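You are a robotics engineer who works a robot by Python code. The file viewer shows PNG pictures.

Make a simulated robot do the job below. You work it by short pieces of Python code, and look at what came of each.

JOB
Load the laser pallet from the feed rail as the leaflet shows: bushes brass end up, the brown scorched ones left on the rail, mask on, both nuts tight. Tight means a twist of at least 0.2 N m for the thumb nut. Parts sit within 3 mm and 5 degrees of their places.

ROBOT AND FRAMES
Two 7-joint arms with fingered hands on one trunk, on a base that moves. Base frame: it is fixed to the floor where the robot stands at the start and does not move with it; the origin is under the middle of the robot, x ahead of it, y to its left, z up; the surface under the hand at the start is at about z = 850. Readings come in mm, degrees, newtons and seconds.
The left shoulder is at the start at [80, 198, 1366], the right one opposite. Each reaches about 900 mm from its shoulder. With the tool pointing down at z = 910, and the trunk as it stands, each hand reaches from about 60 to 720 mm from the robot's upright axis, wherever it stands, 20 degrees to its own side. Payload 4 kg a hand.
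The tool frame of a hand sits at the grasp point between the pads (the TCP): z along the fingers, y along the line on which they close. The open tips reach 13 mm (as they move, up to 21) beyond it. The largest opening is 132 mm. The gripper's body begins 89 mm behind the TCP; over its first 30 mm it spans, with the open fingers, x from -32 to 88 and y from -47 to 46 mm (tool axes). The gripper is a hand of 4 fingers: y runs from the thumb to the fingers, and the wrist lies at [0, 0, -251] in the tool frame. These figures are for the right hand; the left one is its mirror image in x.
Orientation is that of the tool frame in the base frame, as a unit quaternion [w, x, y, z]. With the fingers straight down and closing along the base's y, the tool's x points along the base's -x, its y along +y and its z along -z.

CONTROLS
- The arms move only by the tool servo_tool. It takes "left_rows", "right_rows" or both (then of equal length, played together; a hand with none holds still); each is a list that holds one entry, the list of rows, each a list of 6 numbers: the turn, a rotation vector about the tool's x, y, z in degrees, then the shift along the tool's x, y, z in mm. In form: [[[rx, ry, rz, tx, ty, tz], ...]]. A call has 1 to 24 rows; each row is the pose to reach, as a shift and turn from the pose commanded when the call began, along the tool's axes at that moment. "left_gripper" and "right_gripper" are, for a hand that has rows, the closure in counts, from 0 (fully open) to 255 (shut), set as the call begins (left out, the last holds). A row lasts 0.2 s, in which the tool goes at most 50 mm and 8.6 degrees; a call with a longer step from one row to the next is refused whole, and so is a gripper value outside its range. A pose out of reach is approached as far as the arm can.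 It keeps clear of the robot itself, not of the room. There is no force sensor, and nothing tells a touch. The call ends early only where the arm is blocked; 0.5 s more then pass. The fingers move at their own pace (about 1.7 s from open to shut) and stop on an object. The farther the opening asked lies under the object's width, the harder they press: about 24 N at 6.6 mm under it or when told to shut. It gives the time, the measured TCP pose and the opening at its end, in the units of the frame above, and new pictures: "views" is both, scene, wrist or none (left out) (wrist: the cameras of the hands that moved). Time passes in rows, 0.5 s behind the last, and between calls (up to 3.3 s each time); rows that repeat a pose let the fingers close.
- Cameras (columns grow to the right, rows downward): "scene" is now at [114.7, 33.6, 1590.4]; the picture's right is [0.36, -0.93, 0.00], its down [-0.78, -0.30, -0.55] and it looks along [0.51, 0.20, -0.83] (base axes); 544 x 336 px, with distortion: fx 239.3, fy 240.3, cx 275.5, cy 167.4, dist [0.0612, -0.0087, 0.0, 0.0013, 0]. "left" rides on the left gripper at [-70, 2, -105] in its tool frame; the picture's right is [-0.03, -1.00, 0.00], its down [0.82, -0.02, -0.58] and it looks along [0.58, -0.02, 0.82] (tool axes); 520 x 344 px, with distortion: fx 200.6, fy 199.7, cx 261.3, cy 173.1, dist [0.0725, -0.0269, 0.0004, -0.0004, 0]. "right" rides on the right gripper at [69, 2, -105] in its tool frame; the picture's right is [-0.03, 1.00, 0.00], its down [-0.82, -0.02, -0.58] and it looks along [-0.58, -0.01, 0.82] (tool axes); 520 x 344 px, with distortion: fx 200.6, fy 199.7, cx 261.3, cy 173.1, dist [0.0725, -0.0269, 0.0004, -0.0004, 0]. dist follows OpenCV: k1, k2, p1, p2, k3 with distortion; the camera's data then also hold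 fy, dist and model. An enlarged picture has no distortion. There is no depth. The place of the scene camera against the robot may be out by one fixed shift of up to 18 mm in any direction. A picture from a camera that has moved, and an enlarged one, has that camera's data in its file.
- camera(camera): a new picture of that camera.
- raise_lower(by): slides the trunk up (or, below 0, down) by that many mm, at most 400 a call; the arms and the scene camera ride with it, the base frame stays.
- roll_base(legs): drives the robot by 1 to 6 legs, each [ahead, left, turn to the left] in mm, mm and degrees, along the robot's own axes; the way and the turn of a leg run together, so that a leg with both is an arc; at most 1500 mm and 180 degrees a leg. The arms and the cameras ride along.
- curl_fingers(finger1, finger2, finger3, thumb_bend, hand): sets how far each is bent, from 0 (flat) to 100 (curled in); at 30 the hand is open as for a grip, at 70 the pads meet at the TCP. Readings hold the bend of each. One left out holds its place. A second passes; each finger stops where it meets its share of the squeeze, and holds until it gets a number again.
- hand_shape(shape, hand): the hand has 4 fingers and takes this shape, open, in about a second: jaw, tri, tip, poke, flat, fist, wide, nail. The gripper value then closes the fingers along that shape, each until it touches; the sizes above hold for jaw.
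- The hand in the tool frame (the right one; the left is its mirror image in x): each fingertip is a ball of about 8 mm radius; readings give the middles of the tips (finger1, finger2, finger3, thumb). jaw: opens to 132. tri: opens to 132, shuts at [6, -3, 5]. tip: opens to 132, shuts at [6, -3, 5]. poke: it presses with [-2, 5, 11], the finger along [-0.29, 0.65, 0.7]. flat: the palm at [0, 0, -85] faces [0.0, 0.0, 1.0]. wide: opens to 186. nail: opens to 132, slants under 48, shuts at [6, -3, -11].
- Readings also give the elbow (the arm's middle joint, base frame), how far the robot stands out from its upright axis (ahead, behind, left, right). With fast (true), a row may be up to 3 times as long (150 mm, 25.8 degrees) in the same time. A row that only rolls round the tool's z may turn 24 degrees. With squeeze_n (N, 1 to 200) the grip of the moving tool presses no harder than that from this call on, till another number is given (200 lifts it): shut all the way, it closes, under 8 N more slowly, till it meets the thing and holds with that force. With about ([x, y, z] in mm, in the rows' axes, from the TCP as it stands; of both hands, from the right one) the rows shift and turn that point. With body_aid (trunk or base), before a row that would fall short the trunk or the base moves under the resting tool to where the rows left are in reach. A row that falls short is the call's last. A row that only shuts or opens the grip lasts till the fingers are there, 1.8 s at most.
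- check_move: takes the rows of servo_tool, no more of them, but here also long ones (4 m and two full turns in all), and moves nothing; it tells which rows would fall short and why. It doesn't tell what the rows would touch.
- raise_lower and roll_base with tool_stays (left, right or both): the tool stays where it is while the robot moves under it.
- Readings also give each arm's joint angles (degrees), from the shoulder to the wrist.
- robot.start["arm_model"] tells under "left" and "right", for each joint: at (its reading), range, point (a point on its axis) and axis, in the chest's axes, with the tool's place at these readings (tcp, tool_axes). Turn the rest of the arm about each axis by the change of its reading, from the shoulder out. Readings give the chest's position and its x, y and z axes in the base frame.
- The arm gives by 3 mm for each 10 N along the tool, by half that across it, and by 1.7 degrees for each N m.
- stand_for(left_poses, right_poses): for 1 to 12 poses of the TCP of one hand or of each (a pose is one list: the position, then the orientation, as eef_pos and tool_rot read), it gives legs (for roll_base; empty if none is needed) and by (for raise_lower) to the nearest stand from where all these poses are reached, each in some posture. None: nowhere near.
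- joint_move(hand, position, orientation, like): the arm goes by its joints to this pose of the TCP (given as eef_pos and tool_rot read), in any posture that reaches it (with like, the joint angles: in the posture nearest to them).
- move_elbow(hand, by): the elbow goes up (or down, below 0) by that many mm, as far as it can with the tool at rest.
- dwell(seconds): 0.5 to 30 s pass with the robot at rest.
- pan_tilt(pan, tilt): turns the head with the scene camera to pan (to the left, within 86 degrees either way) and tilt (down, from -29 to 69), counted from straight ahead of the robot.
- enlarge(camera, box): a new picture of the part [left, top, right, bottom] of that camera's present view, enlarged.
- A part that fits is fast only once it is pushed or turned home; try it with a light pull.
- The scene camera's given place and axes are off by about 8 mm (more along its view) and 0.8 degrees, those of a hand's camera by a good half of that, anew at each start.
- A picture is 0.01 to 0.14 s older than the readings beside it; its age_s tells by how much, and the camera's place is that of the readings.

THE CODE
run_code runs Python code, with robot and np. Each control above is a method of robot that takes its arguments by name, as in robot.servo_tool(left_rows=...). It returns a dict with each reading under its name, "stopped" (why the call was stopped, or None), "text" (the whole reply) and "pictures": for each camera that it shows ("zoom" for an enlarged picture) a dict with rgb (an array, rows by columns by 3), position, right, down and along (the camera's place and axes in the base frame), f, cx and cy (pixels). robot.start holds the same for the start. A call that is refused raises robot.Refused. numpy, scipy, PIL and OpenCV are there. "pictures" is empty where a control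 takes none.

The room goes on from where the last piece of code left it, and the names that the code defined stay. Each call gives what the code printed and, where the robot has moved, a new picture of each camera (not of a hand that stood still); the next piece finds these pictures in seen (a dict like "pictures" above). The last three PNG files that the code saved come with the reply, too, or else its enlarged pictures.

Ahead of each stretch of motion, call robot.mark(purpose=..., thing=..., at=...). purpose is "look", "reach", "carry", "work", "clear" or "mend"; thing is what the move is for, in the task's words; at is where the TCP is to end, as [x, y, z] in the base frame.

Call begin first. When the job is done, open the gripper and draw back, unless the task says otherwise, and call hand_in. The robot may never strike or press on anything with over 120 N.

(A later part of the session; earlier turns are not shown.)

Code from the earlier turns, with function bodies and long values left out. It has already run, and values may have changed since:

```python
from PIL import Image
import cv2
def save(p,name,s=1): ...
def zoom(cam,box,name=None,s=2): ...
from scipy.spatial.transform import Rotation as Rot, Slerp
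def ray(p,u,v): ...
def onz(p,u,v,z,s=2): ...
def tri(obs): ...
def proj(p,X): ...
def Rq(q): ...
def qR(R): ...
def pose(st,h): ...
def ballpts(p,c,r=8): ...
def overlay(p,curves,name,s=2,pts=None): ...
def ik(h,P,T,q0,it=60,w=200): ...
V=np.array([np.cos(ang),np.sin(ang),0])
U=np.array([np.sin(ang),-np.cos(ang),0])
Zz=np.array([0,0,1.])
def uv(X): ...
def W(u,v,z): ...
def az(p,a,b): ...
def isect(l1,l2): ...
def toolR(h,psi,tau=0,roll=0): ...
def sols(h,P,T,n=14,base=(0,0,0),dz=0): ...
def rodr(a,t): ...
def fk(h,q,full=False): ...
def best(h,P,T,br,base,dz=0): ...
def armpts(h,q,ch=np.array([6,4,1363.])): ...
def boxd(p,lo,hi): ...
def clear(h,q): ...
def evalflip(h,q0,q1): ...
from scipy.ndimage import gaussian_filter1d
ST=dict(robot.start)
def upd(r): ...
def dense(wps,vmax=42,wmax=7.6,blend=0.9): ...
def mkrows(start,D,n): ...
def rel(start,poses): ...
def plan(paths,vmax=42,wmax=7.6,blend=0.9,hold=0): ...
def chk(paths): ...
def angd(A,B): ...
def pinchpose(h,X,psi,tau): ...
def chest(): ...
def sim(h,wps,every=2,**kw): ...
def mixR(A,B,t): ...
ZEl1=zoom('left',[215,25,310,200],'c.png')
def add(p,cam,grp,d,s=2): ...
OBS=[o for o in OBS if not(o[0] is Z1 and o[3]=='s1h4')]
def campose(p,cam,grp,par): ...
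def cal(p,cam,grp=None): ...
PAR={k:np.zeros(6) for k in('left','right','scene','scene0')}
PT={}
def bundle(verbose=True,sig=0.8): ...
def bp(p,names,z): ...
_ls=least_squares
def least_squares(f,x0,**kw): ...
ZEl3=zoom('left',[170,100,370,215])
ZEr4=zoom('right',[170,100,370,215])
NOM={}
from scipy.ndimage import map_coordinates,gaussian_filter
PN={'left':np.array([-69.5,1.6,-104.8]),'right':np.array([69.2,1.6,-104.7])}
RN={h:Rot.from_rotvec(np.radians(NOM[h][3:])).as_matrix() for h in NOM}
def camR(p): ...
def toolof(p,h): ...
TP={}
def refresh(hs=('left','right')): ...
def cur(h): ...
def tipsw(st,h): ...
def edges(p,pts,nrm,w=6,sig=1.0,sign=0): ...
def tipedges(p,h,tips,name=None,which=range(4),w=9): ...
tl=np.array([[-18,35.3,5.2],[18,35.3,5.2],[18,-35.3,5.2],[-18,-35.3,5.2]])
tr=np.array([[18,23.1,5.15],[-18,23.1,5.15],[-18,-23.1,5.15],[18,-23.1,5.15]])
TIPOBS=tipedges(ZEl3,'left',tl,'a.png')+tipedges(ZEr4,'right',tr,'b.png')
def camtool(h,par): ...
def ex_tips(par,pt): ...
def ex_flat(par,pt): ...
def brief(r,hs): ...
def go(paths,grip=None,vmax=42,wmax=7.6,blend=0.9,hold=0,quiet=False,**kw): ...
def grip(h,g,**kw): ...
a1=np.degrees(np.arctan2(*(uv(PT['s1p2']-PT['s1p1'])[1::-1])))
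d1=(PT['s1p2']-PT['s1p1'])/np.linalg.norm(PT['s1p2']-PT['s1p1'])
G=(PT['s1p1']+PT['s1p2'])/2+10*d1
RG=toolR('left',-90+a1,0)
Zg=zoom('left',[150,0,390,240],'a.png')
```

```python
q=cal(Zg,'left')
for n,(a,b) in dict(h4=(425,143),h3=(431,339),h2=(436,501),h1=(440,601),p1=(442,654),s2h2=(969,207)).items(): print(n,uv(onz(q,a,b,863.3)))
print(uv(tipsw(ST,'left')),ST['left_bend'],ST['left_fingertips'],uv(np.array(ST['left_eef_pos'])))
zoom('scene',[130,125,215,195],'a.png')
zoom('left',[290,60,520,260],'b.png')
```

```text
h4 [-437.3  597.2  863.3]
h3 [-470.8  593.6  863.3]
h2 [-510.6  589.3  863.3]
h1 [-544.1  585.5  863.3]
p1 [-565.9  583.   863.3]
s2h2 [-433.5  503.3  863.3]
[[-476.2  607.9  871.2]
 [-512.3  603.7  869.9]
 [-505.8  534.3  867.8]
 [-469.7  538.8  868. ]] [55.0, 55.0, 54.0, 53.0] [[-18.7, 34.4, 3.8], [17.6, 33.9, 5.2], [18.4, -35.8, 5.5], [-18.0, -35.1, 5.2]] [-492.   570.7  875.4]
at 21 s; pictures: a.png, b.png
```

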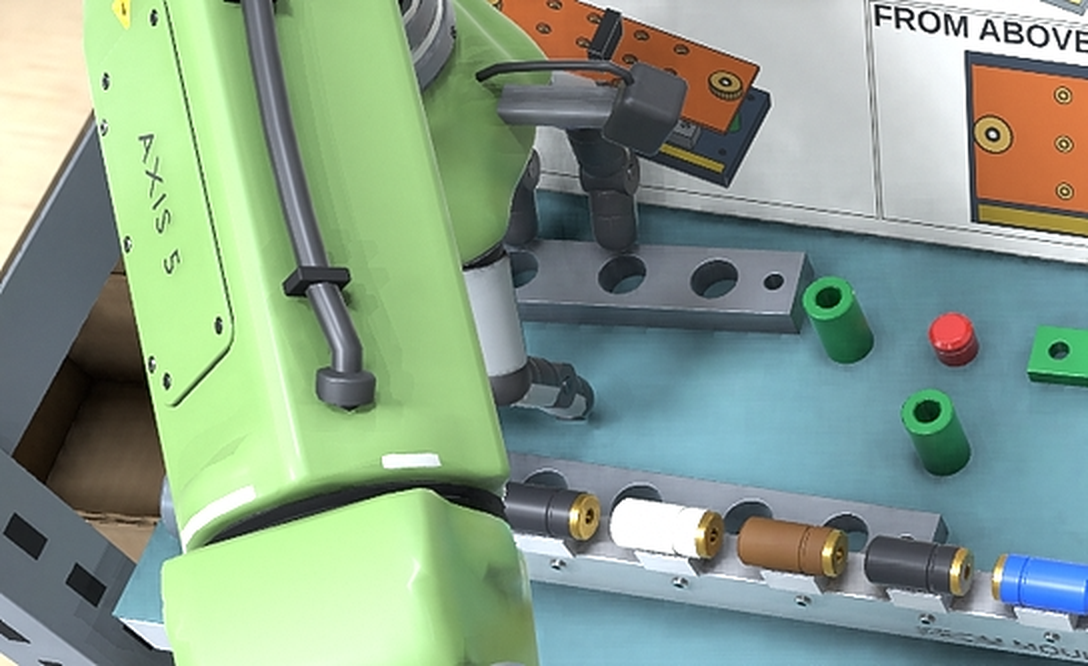

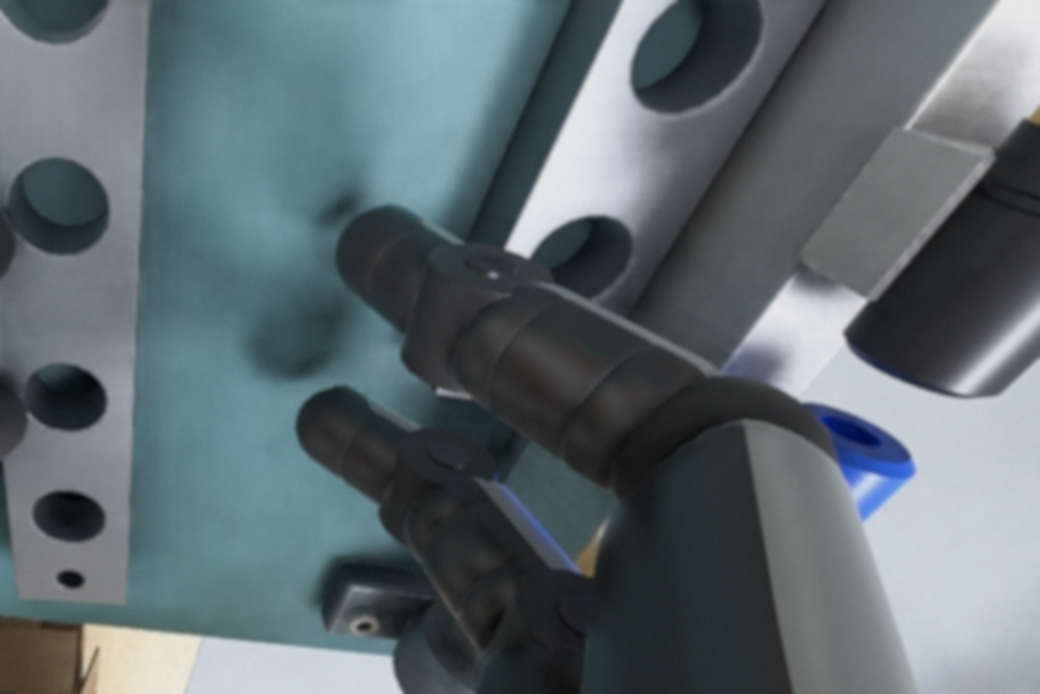

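```python
q=cal(ZEl1,'left','E');print('leaflet edge',uv(onz(q,238,0,849.5)),uv(onz(q,312,560,849.5)))
Zs=zoom('scene',[165,135,250,190]);q=cal(Zs,'scene');overlay(q,[],'a.png',pts=np.array([PT[n] for n in('spA','spB','g1','g2','s2BR')]))
CMD={'left':(G.copy(),RG.copy()),'right':cur('right')}
def jsim(h,poses,q0=None):
    c,A=chest();q=np.array(ST[h+'_joint angles'] if q0 is None else q0,float)
    p,R=cur(h);P0_,T0_=fk(h,ST[h+'_joint angles']);dP=A.T@(p-c)-P0_;dR=T0_.T@(A.T@R);out=[];es=[]
    for P,T in poses:
        q,e=ik(h,A.T@(P-c)-dP,A.T@T@dR.T,q,20);out.append(q);es.append(e)
    return np.array(out),np.array(es)
def plan(paths,vmax=42,wmax=7.6,blend=0.9,hold=0,jmax=6.0,show=False):
    Ds={h:dense([CMD[h]]+list(w),vmax,wmax,blend) for h,w in paths.items()}
    T=max(D[2] for D in Ds.values());m=max(int(T*4),8)
    F={h:[CMD[h]]+mkrows(None,D,m) for h,D in Ds.items()}
    dt=np.full(m,T/m);info={}
    for h in F:
        qs,es=jsim(h,F[h]);info[h]=(qs,es);dj=np.abs(np.diff(qs,axis=0));dj[:,6]*=0.6
        dt=np.maximum(dt,gaussian_filter1d(dj.max(1),1.5,mode='nearest')/jmax)
    t=np.r_[0,np.cumsum(dt)];n=int(np.ceil(t[-1]));s=np.interp(np.linspace(0,t[-1],n+1)[1:],t,np.linspace(0,1,m+1))
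    out={}
    for h,(P,Q,_) in Ds.items():
        ii=np.linspace(0,1,len(P));L=[]
        for x in s:
            qq=np.array([np.interp(x,ii,Q[:,k]) for k in range(4)])
            L.append((np.array([np.interp(x,ii,P[:,k]) for k in range(3)]),Rot.from_quat(qq/np.linalg.norm(qq)).as_matrix()))
        out[h]=L+[L[-1]]*hold
        qs,es=info[h]
        if show or es.max()>1.5: print(h,'rows',n,'ik err',es.max().round(1),'qend',qs[-1].round().astype(int),'min',qs.min(0).round().astype(int),'max',qs.max(0).round().astype(int))
    plan.bad=max(i[1].max() for i in info.values())>3
    return out
def go(paths,grip=None,vmax=42,wmax=7.6,blend=0.9,hold=0,quiet=False,jmax=6.0,contact=False,**kw):
    pl=plan(paths,vmax,wmax,blend,hold,jmax);n=len(next(iter(pl.values())))
    assert not plan.bad,'model says out of reach'
    nch=int(np.ceil(n/24));cuts=np.linspace(0,n,nch+1).round().astype(int);st={h:CMD[h] for h in pl}
    for a,b in zip(cuts[:-1],cuts[1:]):
        k={h+'_rows':[rel(st[h],pl[h][a:b])] for h in pl}
        if grip and a==0:
            for h,g in grip.items(): k[h+'_gripper']=int(g)
        r=upd(robot.servo_tool(**k,**kw))
        st={h:pl[h][b-1] for h in pl}
        if r.get('stopped'): print('STOPPED',r['stopped']);break
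    refresh();go.err={}
    for h in pl:
        e=cur(h)[0]-st[h][0];go.err[h]=e
        CMD[h]=cur(h) if (r.get('stopped') or (not contact and np.linalg.norm(e)<2.5)) else st[h]
    if not quiet:
        brief(r,pl.keys())
        for h in pl:
            p,R=cur(h)
            with np.printoptions(precision=2): print('   err',h,uv(p-st[h][0]),uv(np.degrees(Rot.from_matrix(R@st[h][1].T).as_rotvec())),'rows',n)
    if r.get('stopped'): raise RuntimeError('stopped')
    return r
```

```text
leaflet edge [-413.3  630.5  849.5] [-552.9  630.3  849.5]
at 21 s; pictures: a.png
```

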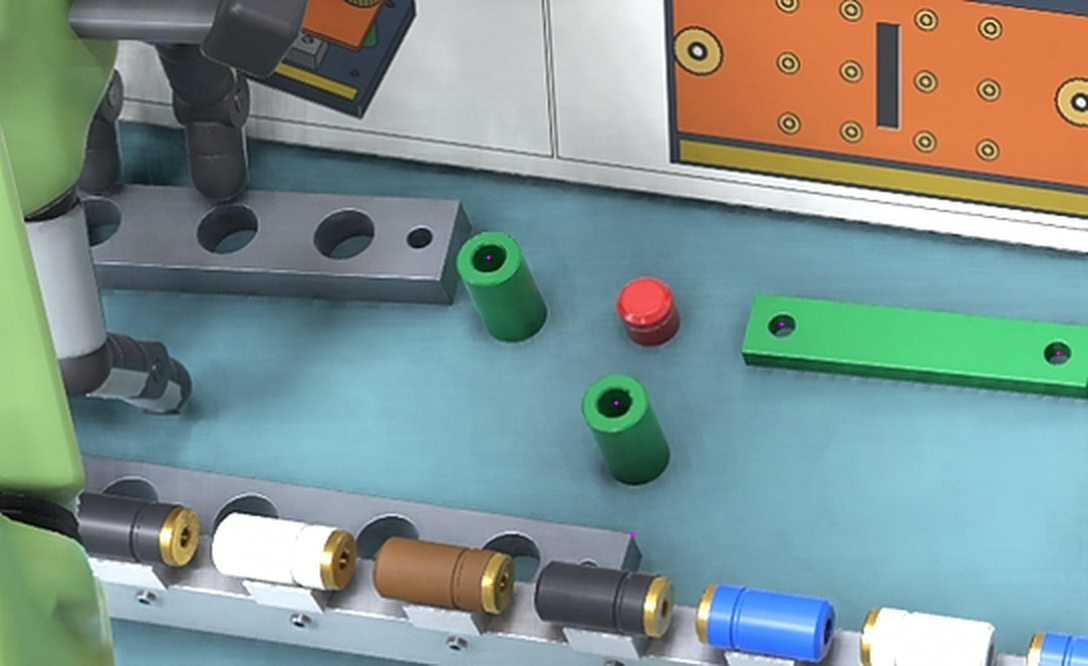

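```python
def intool(p,h,a,b,x,s=2):
    o,R=camtool(h,PAR);d=R@np.array([((a+.5)/s-.5-p['cx'])/p['f'],((b+.5)/s-.5-p['cy'])/p['f'],1]);return o+d*(x-o[0])/d[0]
print('distal joints',intool(ZEr4,'right',175,238,28),intool(ZEr4,'right',877,203,28),intool(ZEr4,'right',189,498,-8),intool(ZEr4,'right',817,486,-8))
G2=W(-480.8,592.0,865.0);RG=toolR('left',-90+6.3,0)
robot.mark(purpose='mend',thing='nest strip',at=G2.tolist())
r=go({'left':[(G+[0,0,20],RG,12),(G2+[0,0,21],RG,12)]},grip={'left':184},blend=0.6)
Zg=zoom('left',[150,0,390,240],'a.png')
```

```text
distal joints [ 28.  -31.  -18.1] [ 28.   37.  -13.9] [ -8.  -37.3 -12.9] [ -8.   37.2 -13.1]
t=22.2 stopped=None
 left uv=[-480.2  593.   886.8] gap=36.4 q=[26, 4, 39, 60, 48, -131, 28]
   err left [0.57 1.04 0.8 ] [-0.2   0.22 -0.31] rows 5
at 22 s; pictures: scene, left, a.png
```

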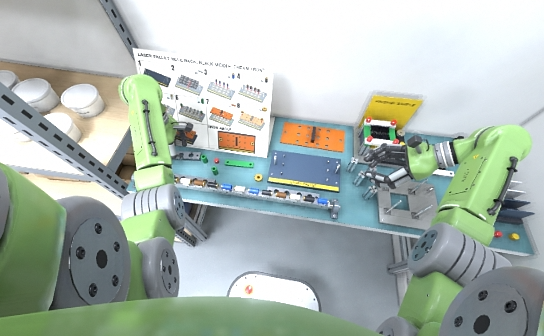

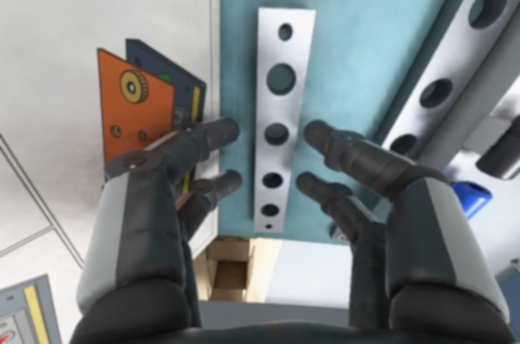

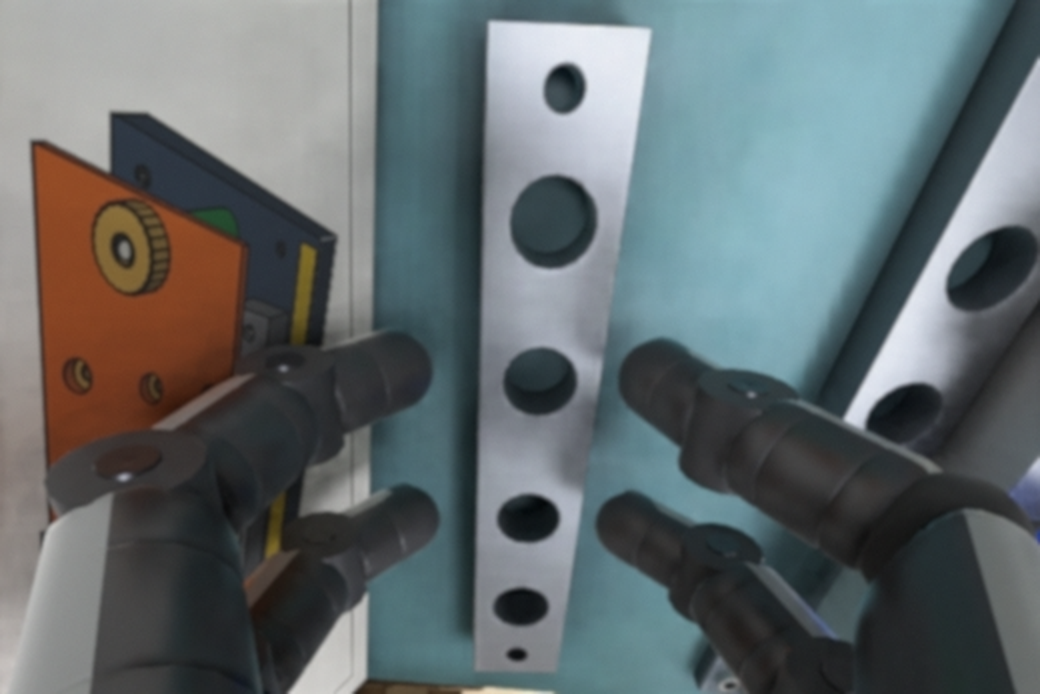

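```python
def circ(c,r,R=np.eye(3),n=36,a0=0,a1=360):
    t=np.radians(np.linspace(a0,a1,n,endpoint=(a1-a0)<360));return np.array(c)+r*(np.outer(np.cos(t),R[:,0])+np.outer(np.sin(t),R[:,1]))
def curve_n(q,C):
    px=proj(q,C);tg=np.gradient(px,axis=0);tg/=np.linalg.norm(tg,axis=1)[:,None]+1e-9;return px,np.c_[tg[:,1],-tg[:,0]]
def fitmodel(qs,model,x0,prior,ws=(8,4,2.5),name=None,thr=3,mask=None):
    # model(x)->list of 3D curves; qs: calibrated pictures
    x=np.array(x0,float);x0=x.copy();prior=np.array(prior,float)
    for w in ws:
        E=[]
        for q in qs:
            for i,C in enumerate(model(x)):
                px,n=curve_n(q,C);e,m=edges(q,px,n,w);k=m>thr
                if mask is not None: k&=mask(q,px)
                E.append((q,i,e,n,k))
        def f(y):
            Cs=model(y);return np.r_[np.concatenate([(np.sum((proj(q,Cs[i])-e)*n,1))[k] for q,i,e,n,k in E]),(y-x0)/prior]
        r=_ls(f,x,loss='cauchy',f_scale=max(w/5,0.5));x=r.x
    res=r.fun[:-len(x)];fitmodel.q=(round(float(np.median(np.abs(res))),2),len(res))
    if name:
        for q,nm in zip(qs,name): overlay(q,model(x),nm)
    return x
B=np.c_[U,V,Zz]
def objR(yaw,ru=0,rv=0): return B@Rot.from_euler('xyz',[ru,rv,yaw],degrees=True).as_matrix()
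SH=[(-75.8,3.6),(-53.7,8.5),(-19.8,8.5),(19.8,8.5),(53.7,8.5),(75.8,3.6)]
def strip_model(x):
    c=W(*x[:3]);R=objR(x[3],x[4],x[5])
    return [circ(c+R[:,0]*s,r+(x[6] if r>5 else x[7]),R) for s,r in SH]
q=cal(Zg,'left');A=onz(q,565,88,863.3);Bq=onz(q,517,654,863.3);c=uv((A+Bq)/2);yaw=np.degrees(np.arctan2(*uv(A-Bq)[1::-1]))
x=fitmodel([q],strip_model,[*c,yaw,0,0,0,0],[3,3,3,2,.01,.01,1,1],name=['a.png'])
with np.printoptions(precision=2): print(c,yaw,x,fitmodel.q)
```

```text
[-491.04  587.43  863.3 ] 6.052732802346455 [-491.16  587.52  863.37    6.07   -0.      0.     -0.1    -0.  ] (0.28, 216)
at 22 s; pictures: a.png
```

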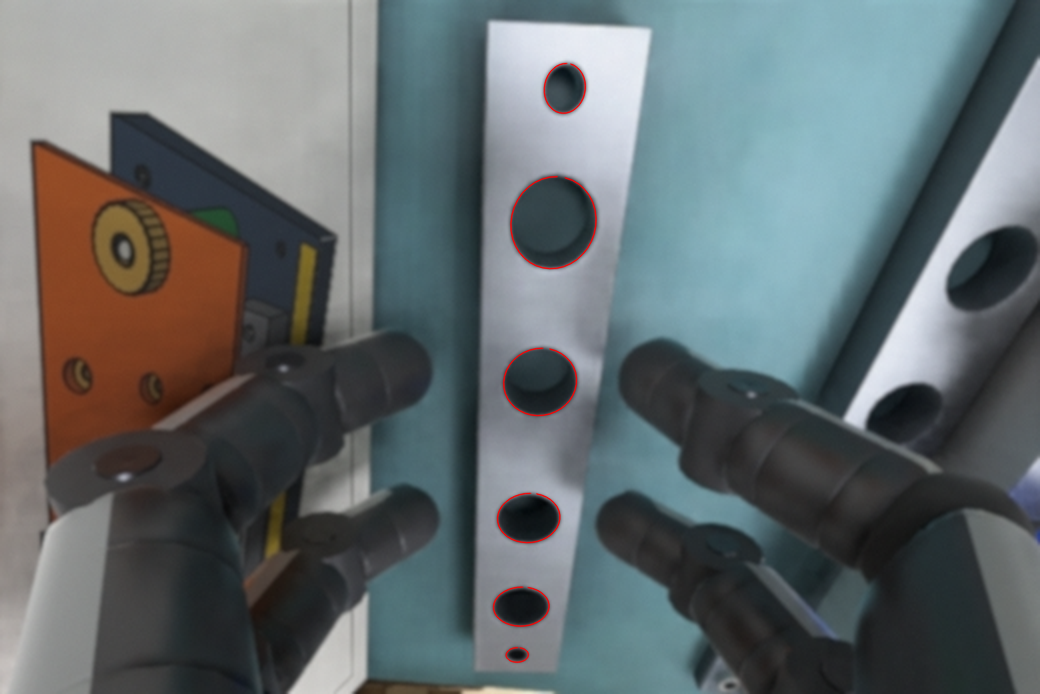

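```python
G3=W(-481.3,588.6,865.0);RG=toolR('left',-90+6.07,0)
robot.mark(purpose='reach',thing='nest strip',at=G3.tolist())
r=go({'left':[(G3+[0,0,15],RG,6),(G3,RG,6)]},blend=0.6)
if abs(go.err['left'][2])<2.5:
    grip('left',255)
Zg=zoom('left',[150,0,390,240],'a.png')
```

```text
t=23.4 stopped=None
 left uv=[-482.3  587.2  864.1] gap=36.8 q=[26, 4, 36, 61, 45, -127, 25]
   err left [-1.01 -1.39 -0.9 ] [ 0.12 -0.15  0.18] rows 5
grip left None 24.7 [63.0, 63.0, 64.0, 63.0] [[-17.7, 19.8, 4.0], [18.0, 19.2, 4.3], [18.0, -19.1, 5.0], [-18.2, -18.6, 4.4]] [-481.7  587.4  862.7]
at 25 s; pictures: scene, left, a.png
```

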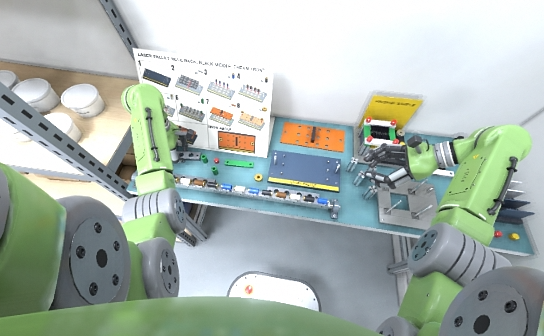

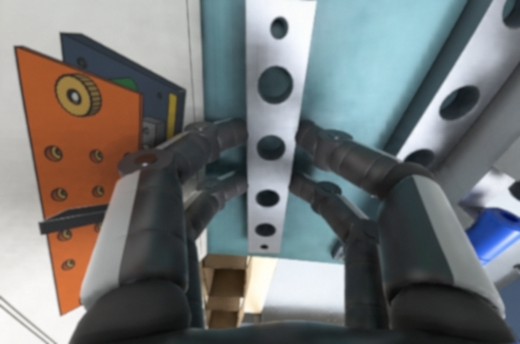

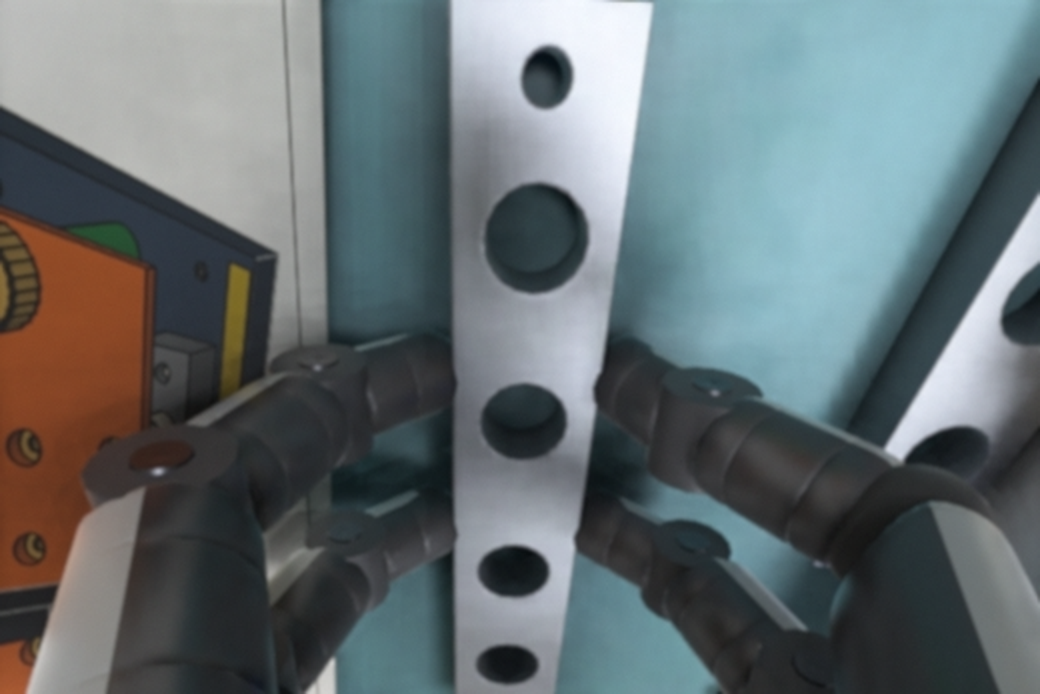

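```python
refresh();print(uv(cur('left')[0]),uv(CMD['left'][0]))
CMD['left']=(G3.copy(),RG.copy())
_go=go
def go(paths,**kw):
    kw.setdefault('contact',True);return _go(paths,**kw)
PC={r:(PT['p'+r+'L']+PT['p'+r+'R'])/2 for r in 'FMB'};PYAW=0.28
R1=toolR('left',-90+PYAW,0);H1=PC['F']+10*U;H1[2]=897
robot.mark(purpose='carry',thing='nest strip',at=[*H1[:2],878.0])
wp=[(G3+[0,0,25],RG,15),(G3+W(30,-3,75),RG,30),(W(-90,572,945),R1),(H1+[0,0,40],R1,25),(H1,R1,12)]
plan({'left':wp},show=True)
r=go({'left':wp})
```

```text
[-481.7  587.4  862.7] [-482.3  587.2  864.1]
left rows 20 ik err 0.1 qend [ -32    1   51   50   46 -129   79] min [ -32  -16   37   49   45 -147   25] max [  26    4   65   64   59 -127   84]
t=29.6 stopped=None
 left uv=[-29.9 573.  896. ] gap=24.6 q=[-32, 0, 56, 46, 44, -125, 77]
   err left [ 0.45  1.36 -1.04] [ 0.06 -0.11  0.32] rows 20
at 30 s; pictures: scene, left
```

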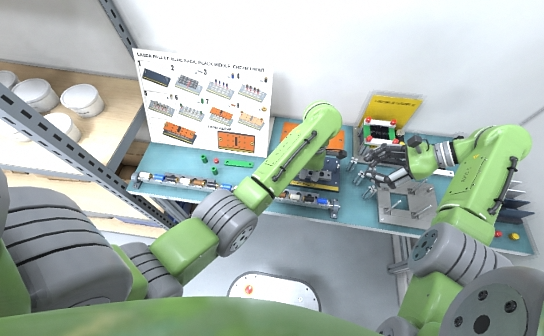

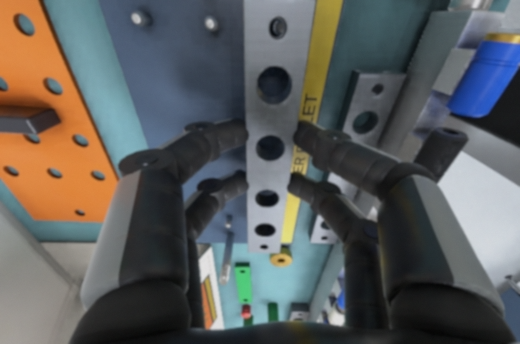

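```python
refresh();print(uv(cur('left')[0]))
Zh=zoom('left',[120,0,400,270]);q=cal(Zh,'left')
P,R=cur('left');c0=uv(P-10*U+[0,0,0.6])
x=fitmodel([q],strip_model,[*c0,0.6,0,0,-.1,0],[3,3,3,2,.3,2,.1,.1])
with np.printoptions(precision=2): print(x,fitmodel.q)
overlay(q,strip_model(x),'a.png',pts=np.array([PT[n] for n in('pBR','pMR','pFR','pBL','pML','pFL','stL','nut1','s3p2','s3h4')]))
Zh2=zoom('left',[120,0,310,60]);q2=cal(Zh2,'left');overlay(q2,strip_model(x),'b.png',pts=np.array([PT[n] for n in('pBR','pMR','pFR')]))
Zh3=zoom('right',[200,0,345,160]);q3=cal(Zh3,'right');overlay(q3,strip_model(x),'c.png',pts=np.array([PT[n] for n in('pBR','pMR','pFR','pBL','pML','pFL')]))
```

```text
[-29.9 573.  896. ]
[-39.6  573.79 895.49   0.87  -0.02  -0.51  -0.15  -0.  ] (0.32, 216)
at 30 s; pictures: a.png, b.png, c.png
```

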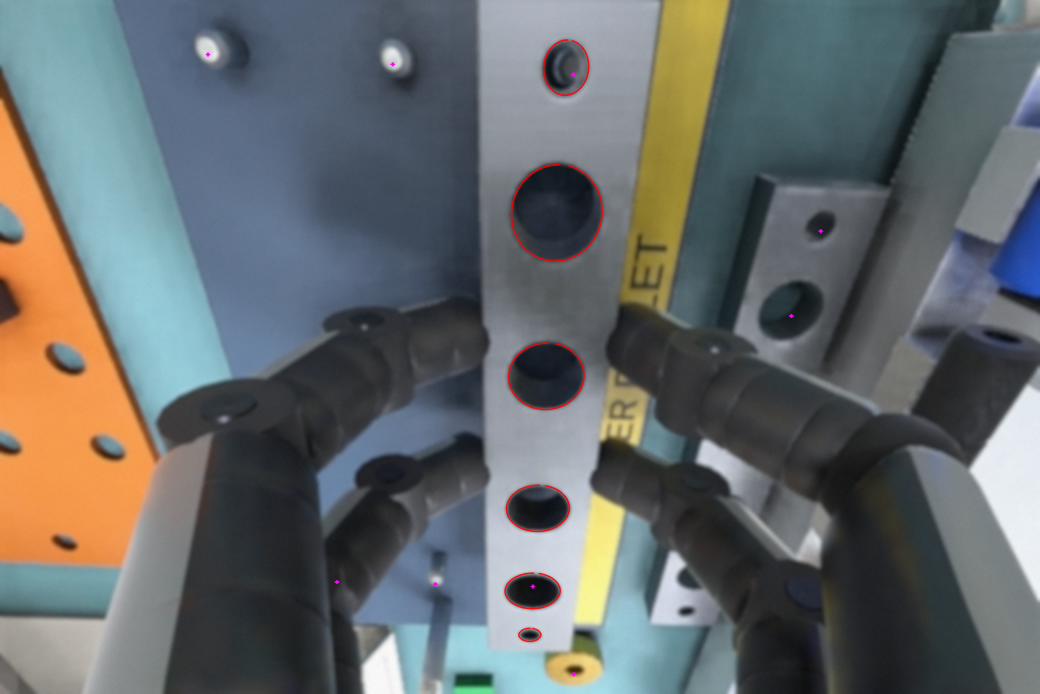

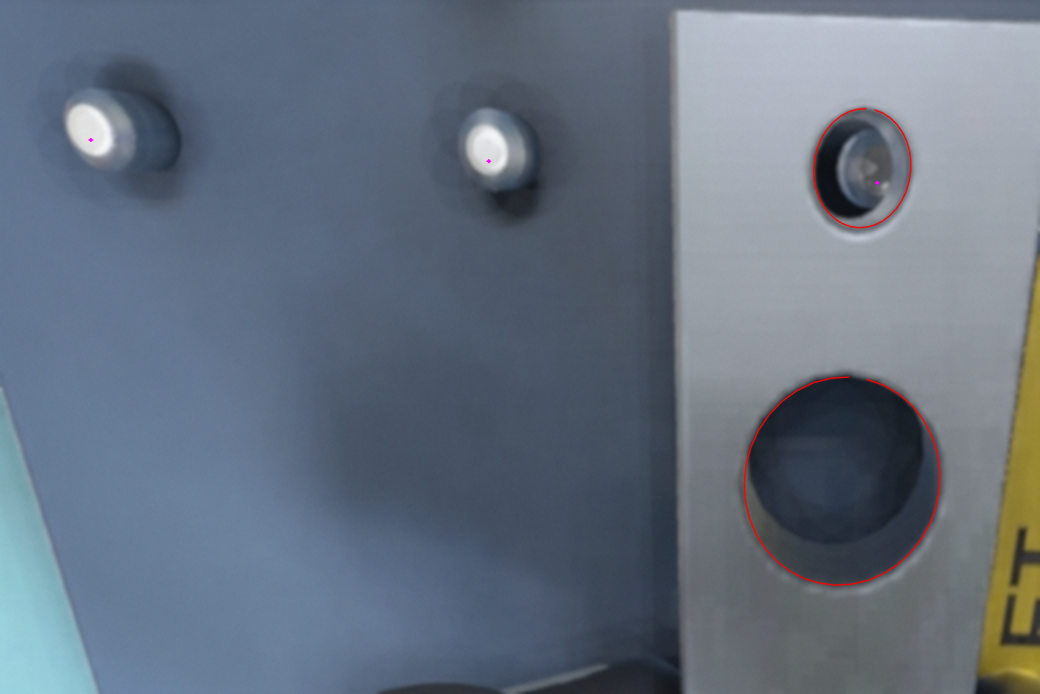

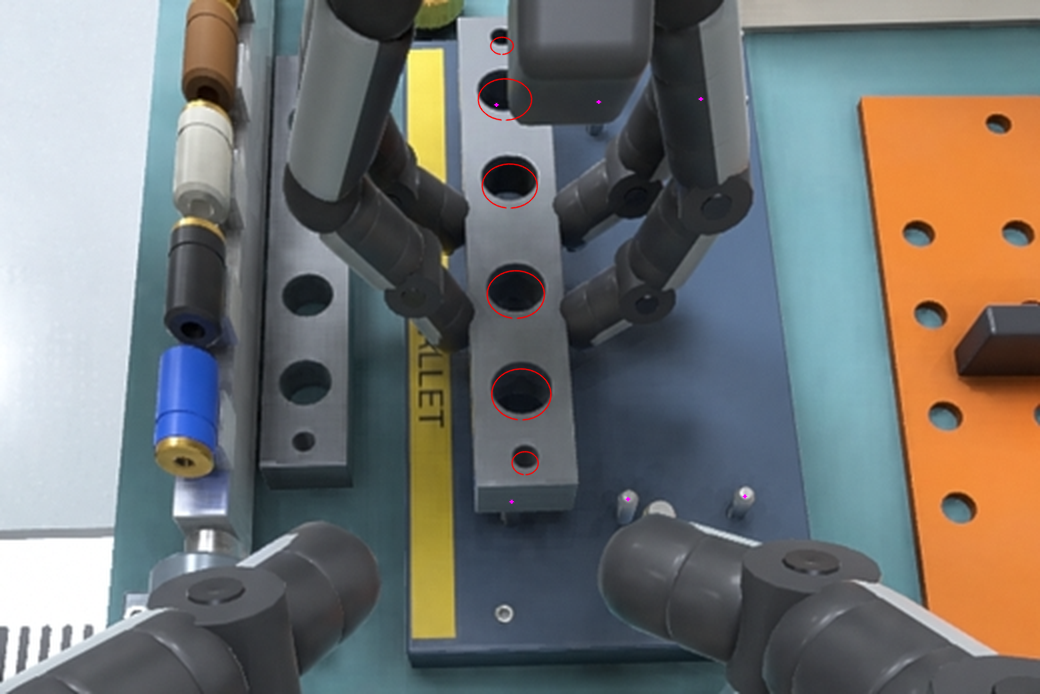

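```python
add(Zh,'left','H',dict(pML=(435,579),nut1=(574,669),s3p2=(820,225),s3h4=(790,310),s3p1=(687,610),mL=(65,542),m31=(108,447),m32=(65,358),pBR=(207,47),pMR=(391,57)))
add(Zh2,'left','H',dict(pBR=(88,126),pMR=(484,148)))
add(Zh3,'right','H',dict(pMR=(627,498),pBR=(745,494),scFR=(503,613),s3p2=(303,441),s3h4=(305,382),s3h3=(307,295),m31=(918,233),m32=(930,314),m33=(945,415),m34=(959,507),mL=(998,123),
   Hp2=(525,456),Hh4=(521,387),Hh3=(516,286),Hh2=(509,177),Hp1=(501,36)))
cs=W(*x[:3]);Rs=objR(*x[3:6])
for n,(s,_) in zip(['Hp1','Hh1','Hh2','Hh3','Hh4','Hp2'],SH):
    px=proj(q,cs+Rs[:,0]*s)[0];OBS.append((Zh,'left','H',n,px[0],px[1]));PT[n]=cs+Rs[:,0]*s
OBS=[o for o in OBS if o[3]!='Hh1'];PT.pop('Hh1')
bundle()
for n in ['pFL','pFR','pML','pMR','pBL','pBR','Hp1','Hh2','Hh3','Hh4','Hp2','s3p1','s3p2','s2h1','s2h2']: print(n,uv(PT[n]))
```

```text
left [-0.26  0.46 -0.3  -6.85  1.54  3.17] sd [0.1  0.09 0.07 0.24 0.27 0.3 ]
right [-0.27  0.31  0.03 -3.45  1.97 -5.93] sd [0.06 0.05 0.05 0.18 0.19 0.34]
scene [-0.4  -0.1  -1.33  8.38 17.84 -2.74] sd [0.19 0.16 0.06 2.45 2.79 0.77]
scene0 [-0.5   0.06 -1.3   5.77 15.63 -3.92] sd [0.17 0.15 0.07 2.54 2.69 1.12]
odo [ 0.34 -0.82  0.03] sd [0.41 0.54 0.05]
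rms 0.41960201887086196
pFL [-115.9  571.3  873.9]
pFR [ 35.5 572.  873.9]
pML [-116.2  606.3  873.8]
pMR [ 35.6 607.  873.8]
pBL [-116.4  641.2  873.8]
pBR [ 35.5 641.9 873.8]
Hp1 [-117.6  572.6  894.5]
Hh2 [-59.1 573.5 896.9]
Hh3 [-19.7 574.2 897.3]
Hh4 [ 13.5 574.6 896.6]
Hp2 [ 35.5 574.9 896.8]
s3p1 [-145.   505.8  862.7]
s3p2 [  6.7 506.8 862.7]
s2h1 [-467.6  501.5  862.7]
s2h2 [-433.6  501.7  862.7]
at 30 s; pictures: none, as the robot has not moved
```

```python
SH=[(-75.9,3.6),(-53.8,8.4),(-19.9,8.4),(19.9,8.4),(53.8,8.4),(75.9,3.6)]
PC={r:(PT['p'+r+'L']+PT['p'+r+'R'])/2 for r in 'FMB'};PYAW=0.27
def held_strip(h,x0,box,name=None,pr=(3,3,3,2,.3,2,.1,.1)):
    z=zoom(h,box);q=cal(z,h);x=fitmodel([q],strip_model,x0,pr,name=[name] if name else None)
    P,R=cur(h);inh=(R.T@(W(*x[:3])-P),R.T@objR(*x[3:6]))
    with np.printoptions(precision=2): print('strip',x,fitmodel.q)
    return x,inh
def objnow(h,inh):
    P,R=cur(h);return P+R@inh[0],R@inh[1]
def aim(h,inh,X,Rw=None):
    # commanded pose that brings the held thing to X (and Rw), given the present tracking error
    P,R=cur(h);c,Rc=objnow(h,inh);D=np.eye(3) if Rw is None else Rw@Rc.T
    Pn=X+D@(P-c);return Pn+(CMD[h][0]-P),D@CMD[h][1]
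def objerr(h,inh,X,Rw):
    c,Rc=objnow(h,inh)
    with np.printoptions(precision=2): print('  thing off by',uv(c-X),uv(np.degrees(Rot.from_matrix(Rc@Rw.T).as_rotvec())))
    return uv(c-X)
x,inh=held_strip('left',x,[120,0,400,270])
X=PC['F'].copy();X[2]=889.0;Rw=objR(PYAW)
t=aim('left',inh,X,Rw)
r=go({'left':[(*t,5)]},blend=0.5);objerr('left',inh,X,Rw)
```

```text
strip [-39.77 573.75 895.39   0.82  -0.04  -0.49  -0.05  -0.  ] (0.25, 216)
t=30.6 stopped=None
 left uv=[-31.5 571.6 889.2] gap=24.2 q=[-32, -1, 55, 46, 43, -124, 76]
   err left [-0.76  2.22 -1.32] [ 0.4  -0.23  0.18] rows 3
  thing off by [-1.2   0.89 -0.29] [ 0.35 -0.12 -0.15]
at 31 s; pictures: scene, left, 104_zoom.png
```

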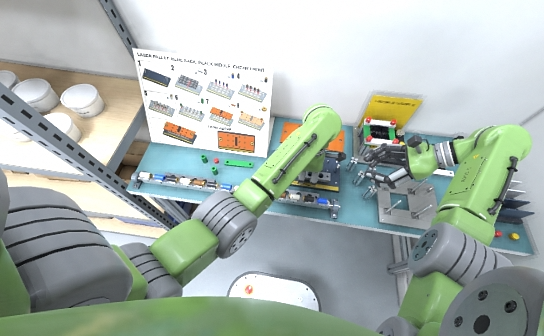

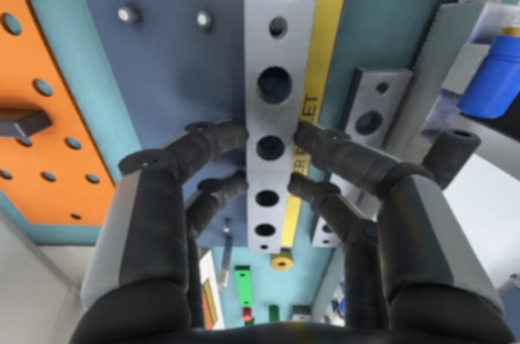

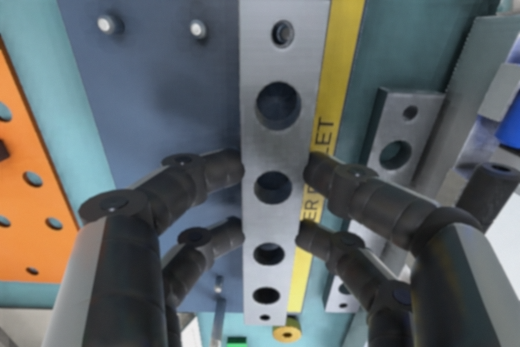

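```python
X[2]=886.5
t=aim('left',inh,X,Rw)
r=go({'left':[(*t,2)]},blend=0.3);e=objerr('left',inh,X,Rw)
if np.linalg.norm(e[:2])<1.2 and e[2]<1.5:
    X[2]=877.0;t=aim('left',inh,X,Rw)
    r=go({'left':[(*t,3)]},blend=0.3);e=objerr('left',inh,X,Rw)
P,R=cur('left');c,Rc=objnow('left',inh)
x,inh2=held_strip('left',[*uv(c),PYAW,0,0,0,0],[120,0,400,270],'a.png')
zoom('right',[200,0,345,160],'b.png')
```

```text
t=31.3 stopped=None
 left uv=[-29.6 571.  888.1] gap=24.2 q=[-33, 0, 54, 45, 43, -124, 76]
   err left [-0.04  2.47 -0.19] [0.15 0.21 0.12] rows 2
  thing off by [0.71 0.26 1.2 ] [-0.26  0.44 -0.06]
t=32.5 stopped=None
 left uv=[-30.8 570.3 878.2] gap=24.2 q=[-32, 0, 53, 46, 42, -122, 74]
   err left [-0.49  2.02  0.51] [-0.17  0.07  0.  ] rows 5
  thing off by [-0.44 -0.44  0.67] [-0.32 -0.15 -0.12]
strip [-41.47 571.03 876.25   0.07  -0.02   0.67  -0.05  -0.56] (0.3, 199)
at 33 s; pictures: scene, left, a.png, b.png
```

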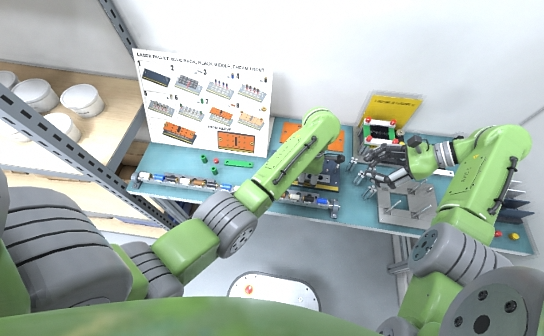

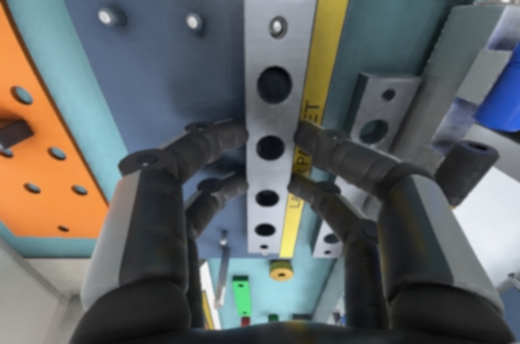

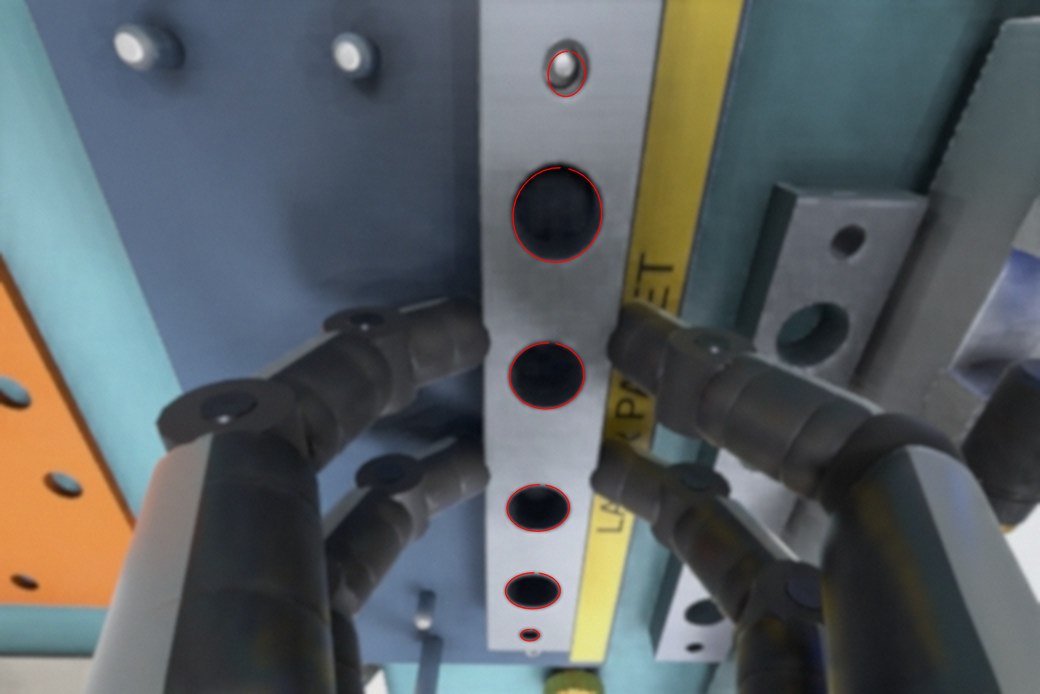

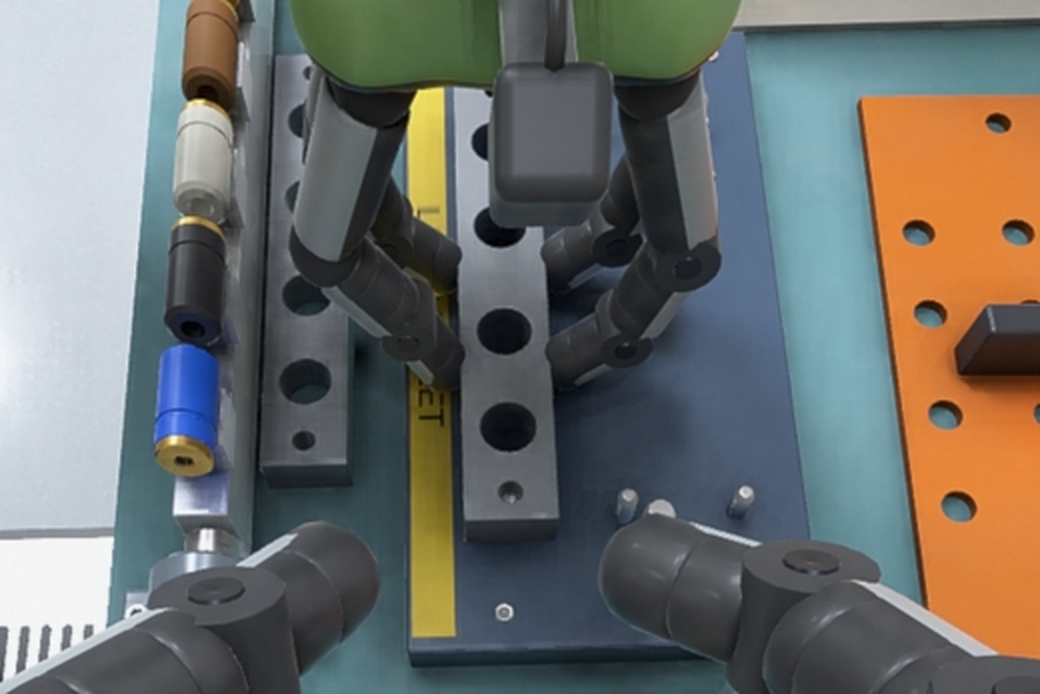

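```python
robot.mark(purpose='work',thing='nest strip',at=(cur('left')[0]-[0,0,2]).tolist())
r=go({'left':[(CMD['left'][0]-[0,0,3],CMD['left'][1],3)]},blend=0.3);e=objerr('left',inh,X,Rw)
robot.mark(purpose='clear',thing='nest strip',at=(cur('left')[0]+[0,0,70]).tolist())
grip('left',175)
r=go({'left':[(CMD['left'][0]+[0,0,25],CMD['left'][1],15),(CMD['left'][0]+W(-25,0,75),CMD['left'][1],25)]})
x,_=held_strip('left',[*uv(X),PYAW,0,0,0,0],[150,20,380,220],'a.png')
zoom('right',[200,0,345,160],'b.png')
```

```text
t=33.1 stopped=None
 left uv=[-30.2 570.1 876.6] gap=24.4 q=[-32, 0, 53, 46, 42, -122, 74]
   err left [0.07 1.75 1.88] [ 0.02 -0.04  0.  ] rows 2
  thing off by [ 0.11 -0.7  -0.98] [-0.13 -0.25 -0.12]
grip left None 43.7 [58.0, 58.0, 58.0, 57.0] [[-18.1, 28.1, 3.9], [18.4, 27.5, 4.0], [18.0, -28.0, 4.0], [-18.6, -30.3, 4.6]] [-30.4 570.5 877.2]
t=36.2 stopped=None
 left uv=[-54.5 568.4 948.4] gap=42.3 q=[-30, -6, 68, 45, 51, -136, 81]
   err left [ 0.76  0.09 -1.29] [ 0.06 -0.01  0.06] rows 6
strip [-40.5  569.93 876.19   0.12  -0.    -0.21  -0.02  -0.12] (0.12, 159)
at 36 s; pictures: scene, left, a.png, b.png
```

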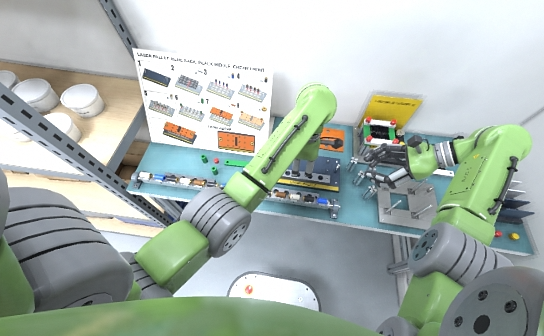

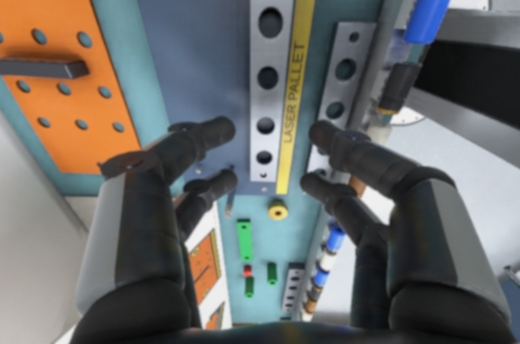

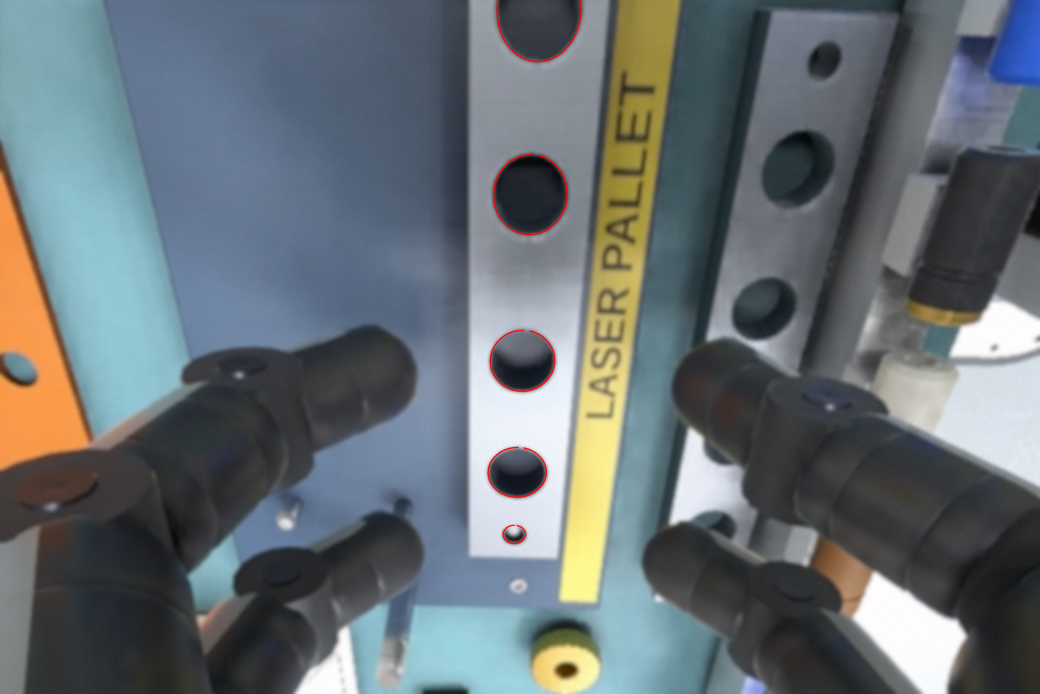

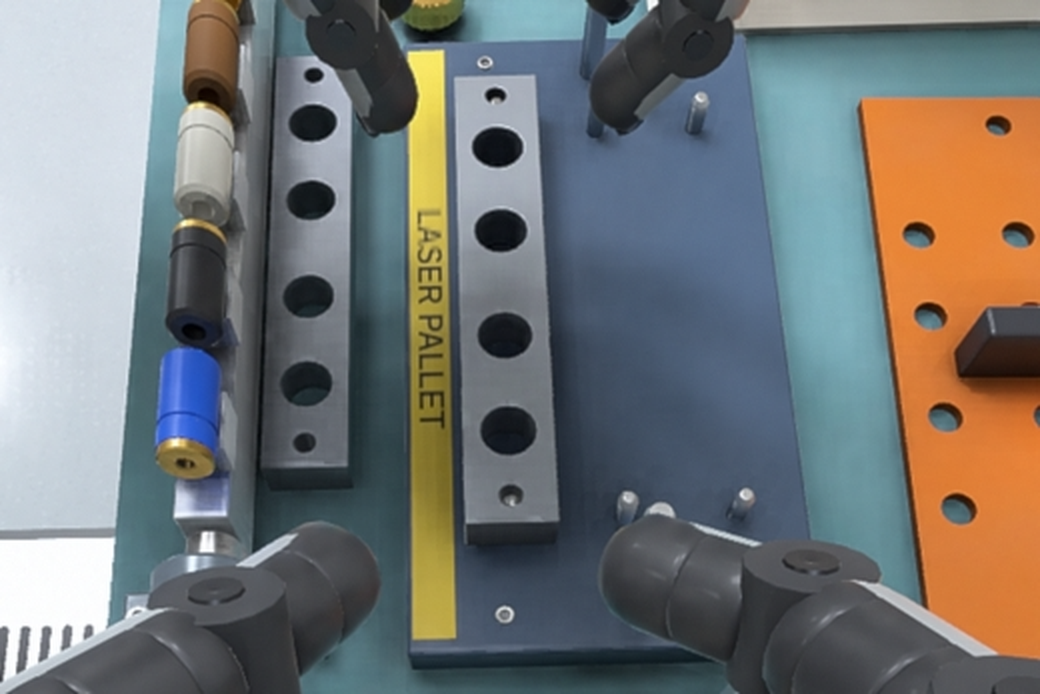

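```python
refresh();print(uv(cur('left')[0]))
ZI=zoom('left',[150,0,400,230]);qI=cal(ZI,'left');ZIr=zoom('right',[180,0,345,160]);qIr=cal(ZIr,'right');ZIs=zoom('scene',[262,150,348,215]);qIs=cal(ZIs,'scene')
pr=[3,3,3,2,.01,.01,.1,.1]
with np.printoptions(precision=2):
  for nm,qs in [('L',[qI]),('R',[qIr]),('S',[qIs]),('LR',[qI,qIr])]:
    print(nm,'front',fitmodel(qs,strip_model,[*uv(X),PYAW,0,0,0,0],pr,ws=(5,3,2))[:4],fitmodel.q,' s3',fitmodel(qs,strip_model,[-69.2,506.3,862.7,0.37,0,0,0,0],pr,ws=(5,3,2))[:4],fitmodel.q)
overlay(qI,strip_model([-69.2,506.3,862.7,0.37,0,0,0,0]),'a.png',pts=np.array([PT[n] for n in('pBL','pML','pFL','stL','nut1','scFL')]))
overlay(qIs,strip_model([-69.2,506.3,862.7,0.37,0,0,0,0])+strip_model([*uv(X),PYAW,0,0,0,0]),'b.png')
```

```text
[-54.5 568.4 948.4]
L front [-40.45 569.93 876.09   0.11] (0.13, 175)  s3 [-69.06 505.28 862.6    0.14] (0.13, 149)
R front [-41.27 571.02 876.67   0.31] (0.11, 210)  s3 [-69.95 506.09 862.55   0.39] (0.09, 216)
S front [-40.64 570.93 876.95   0.3 ] (0.08, 142)  s3 [-69.09 506.14 862.6    0.48] (0.14, 165)
LR front [-40.27 570.31 877.58  -0.08] (0.48, 357)  s3 [-68.93 505.9  863.49   0.04] (0.3, 359)
at 36 s; pictures: a.png, b.png
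```

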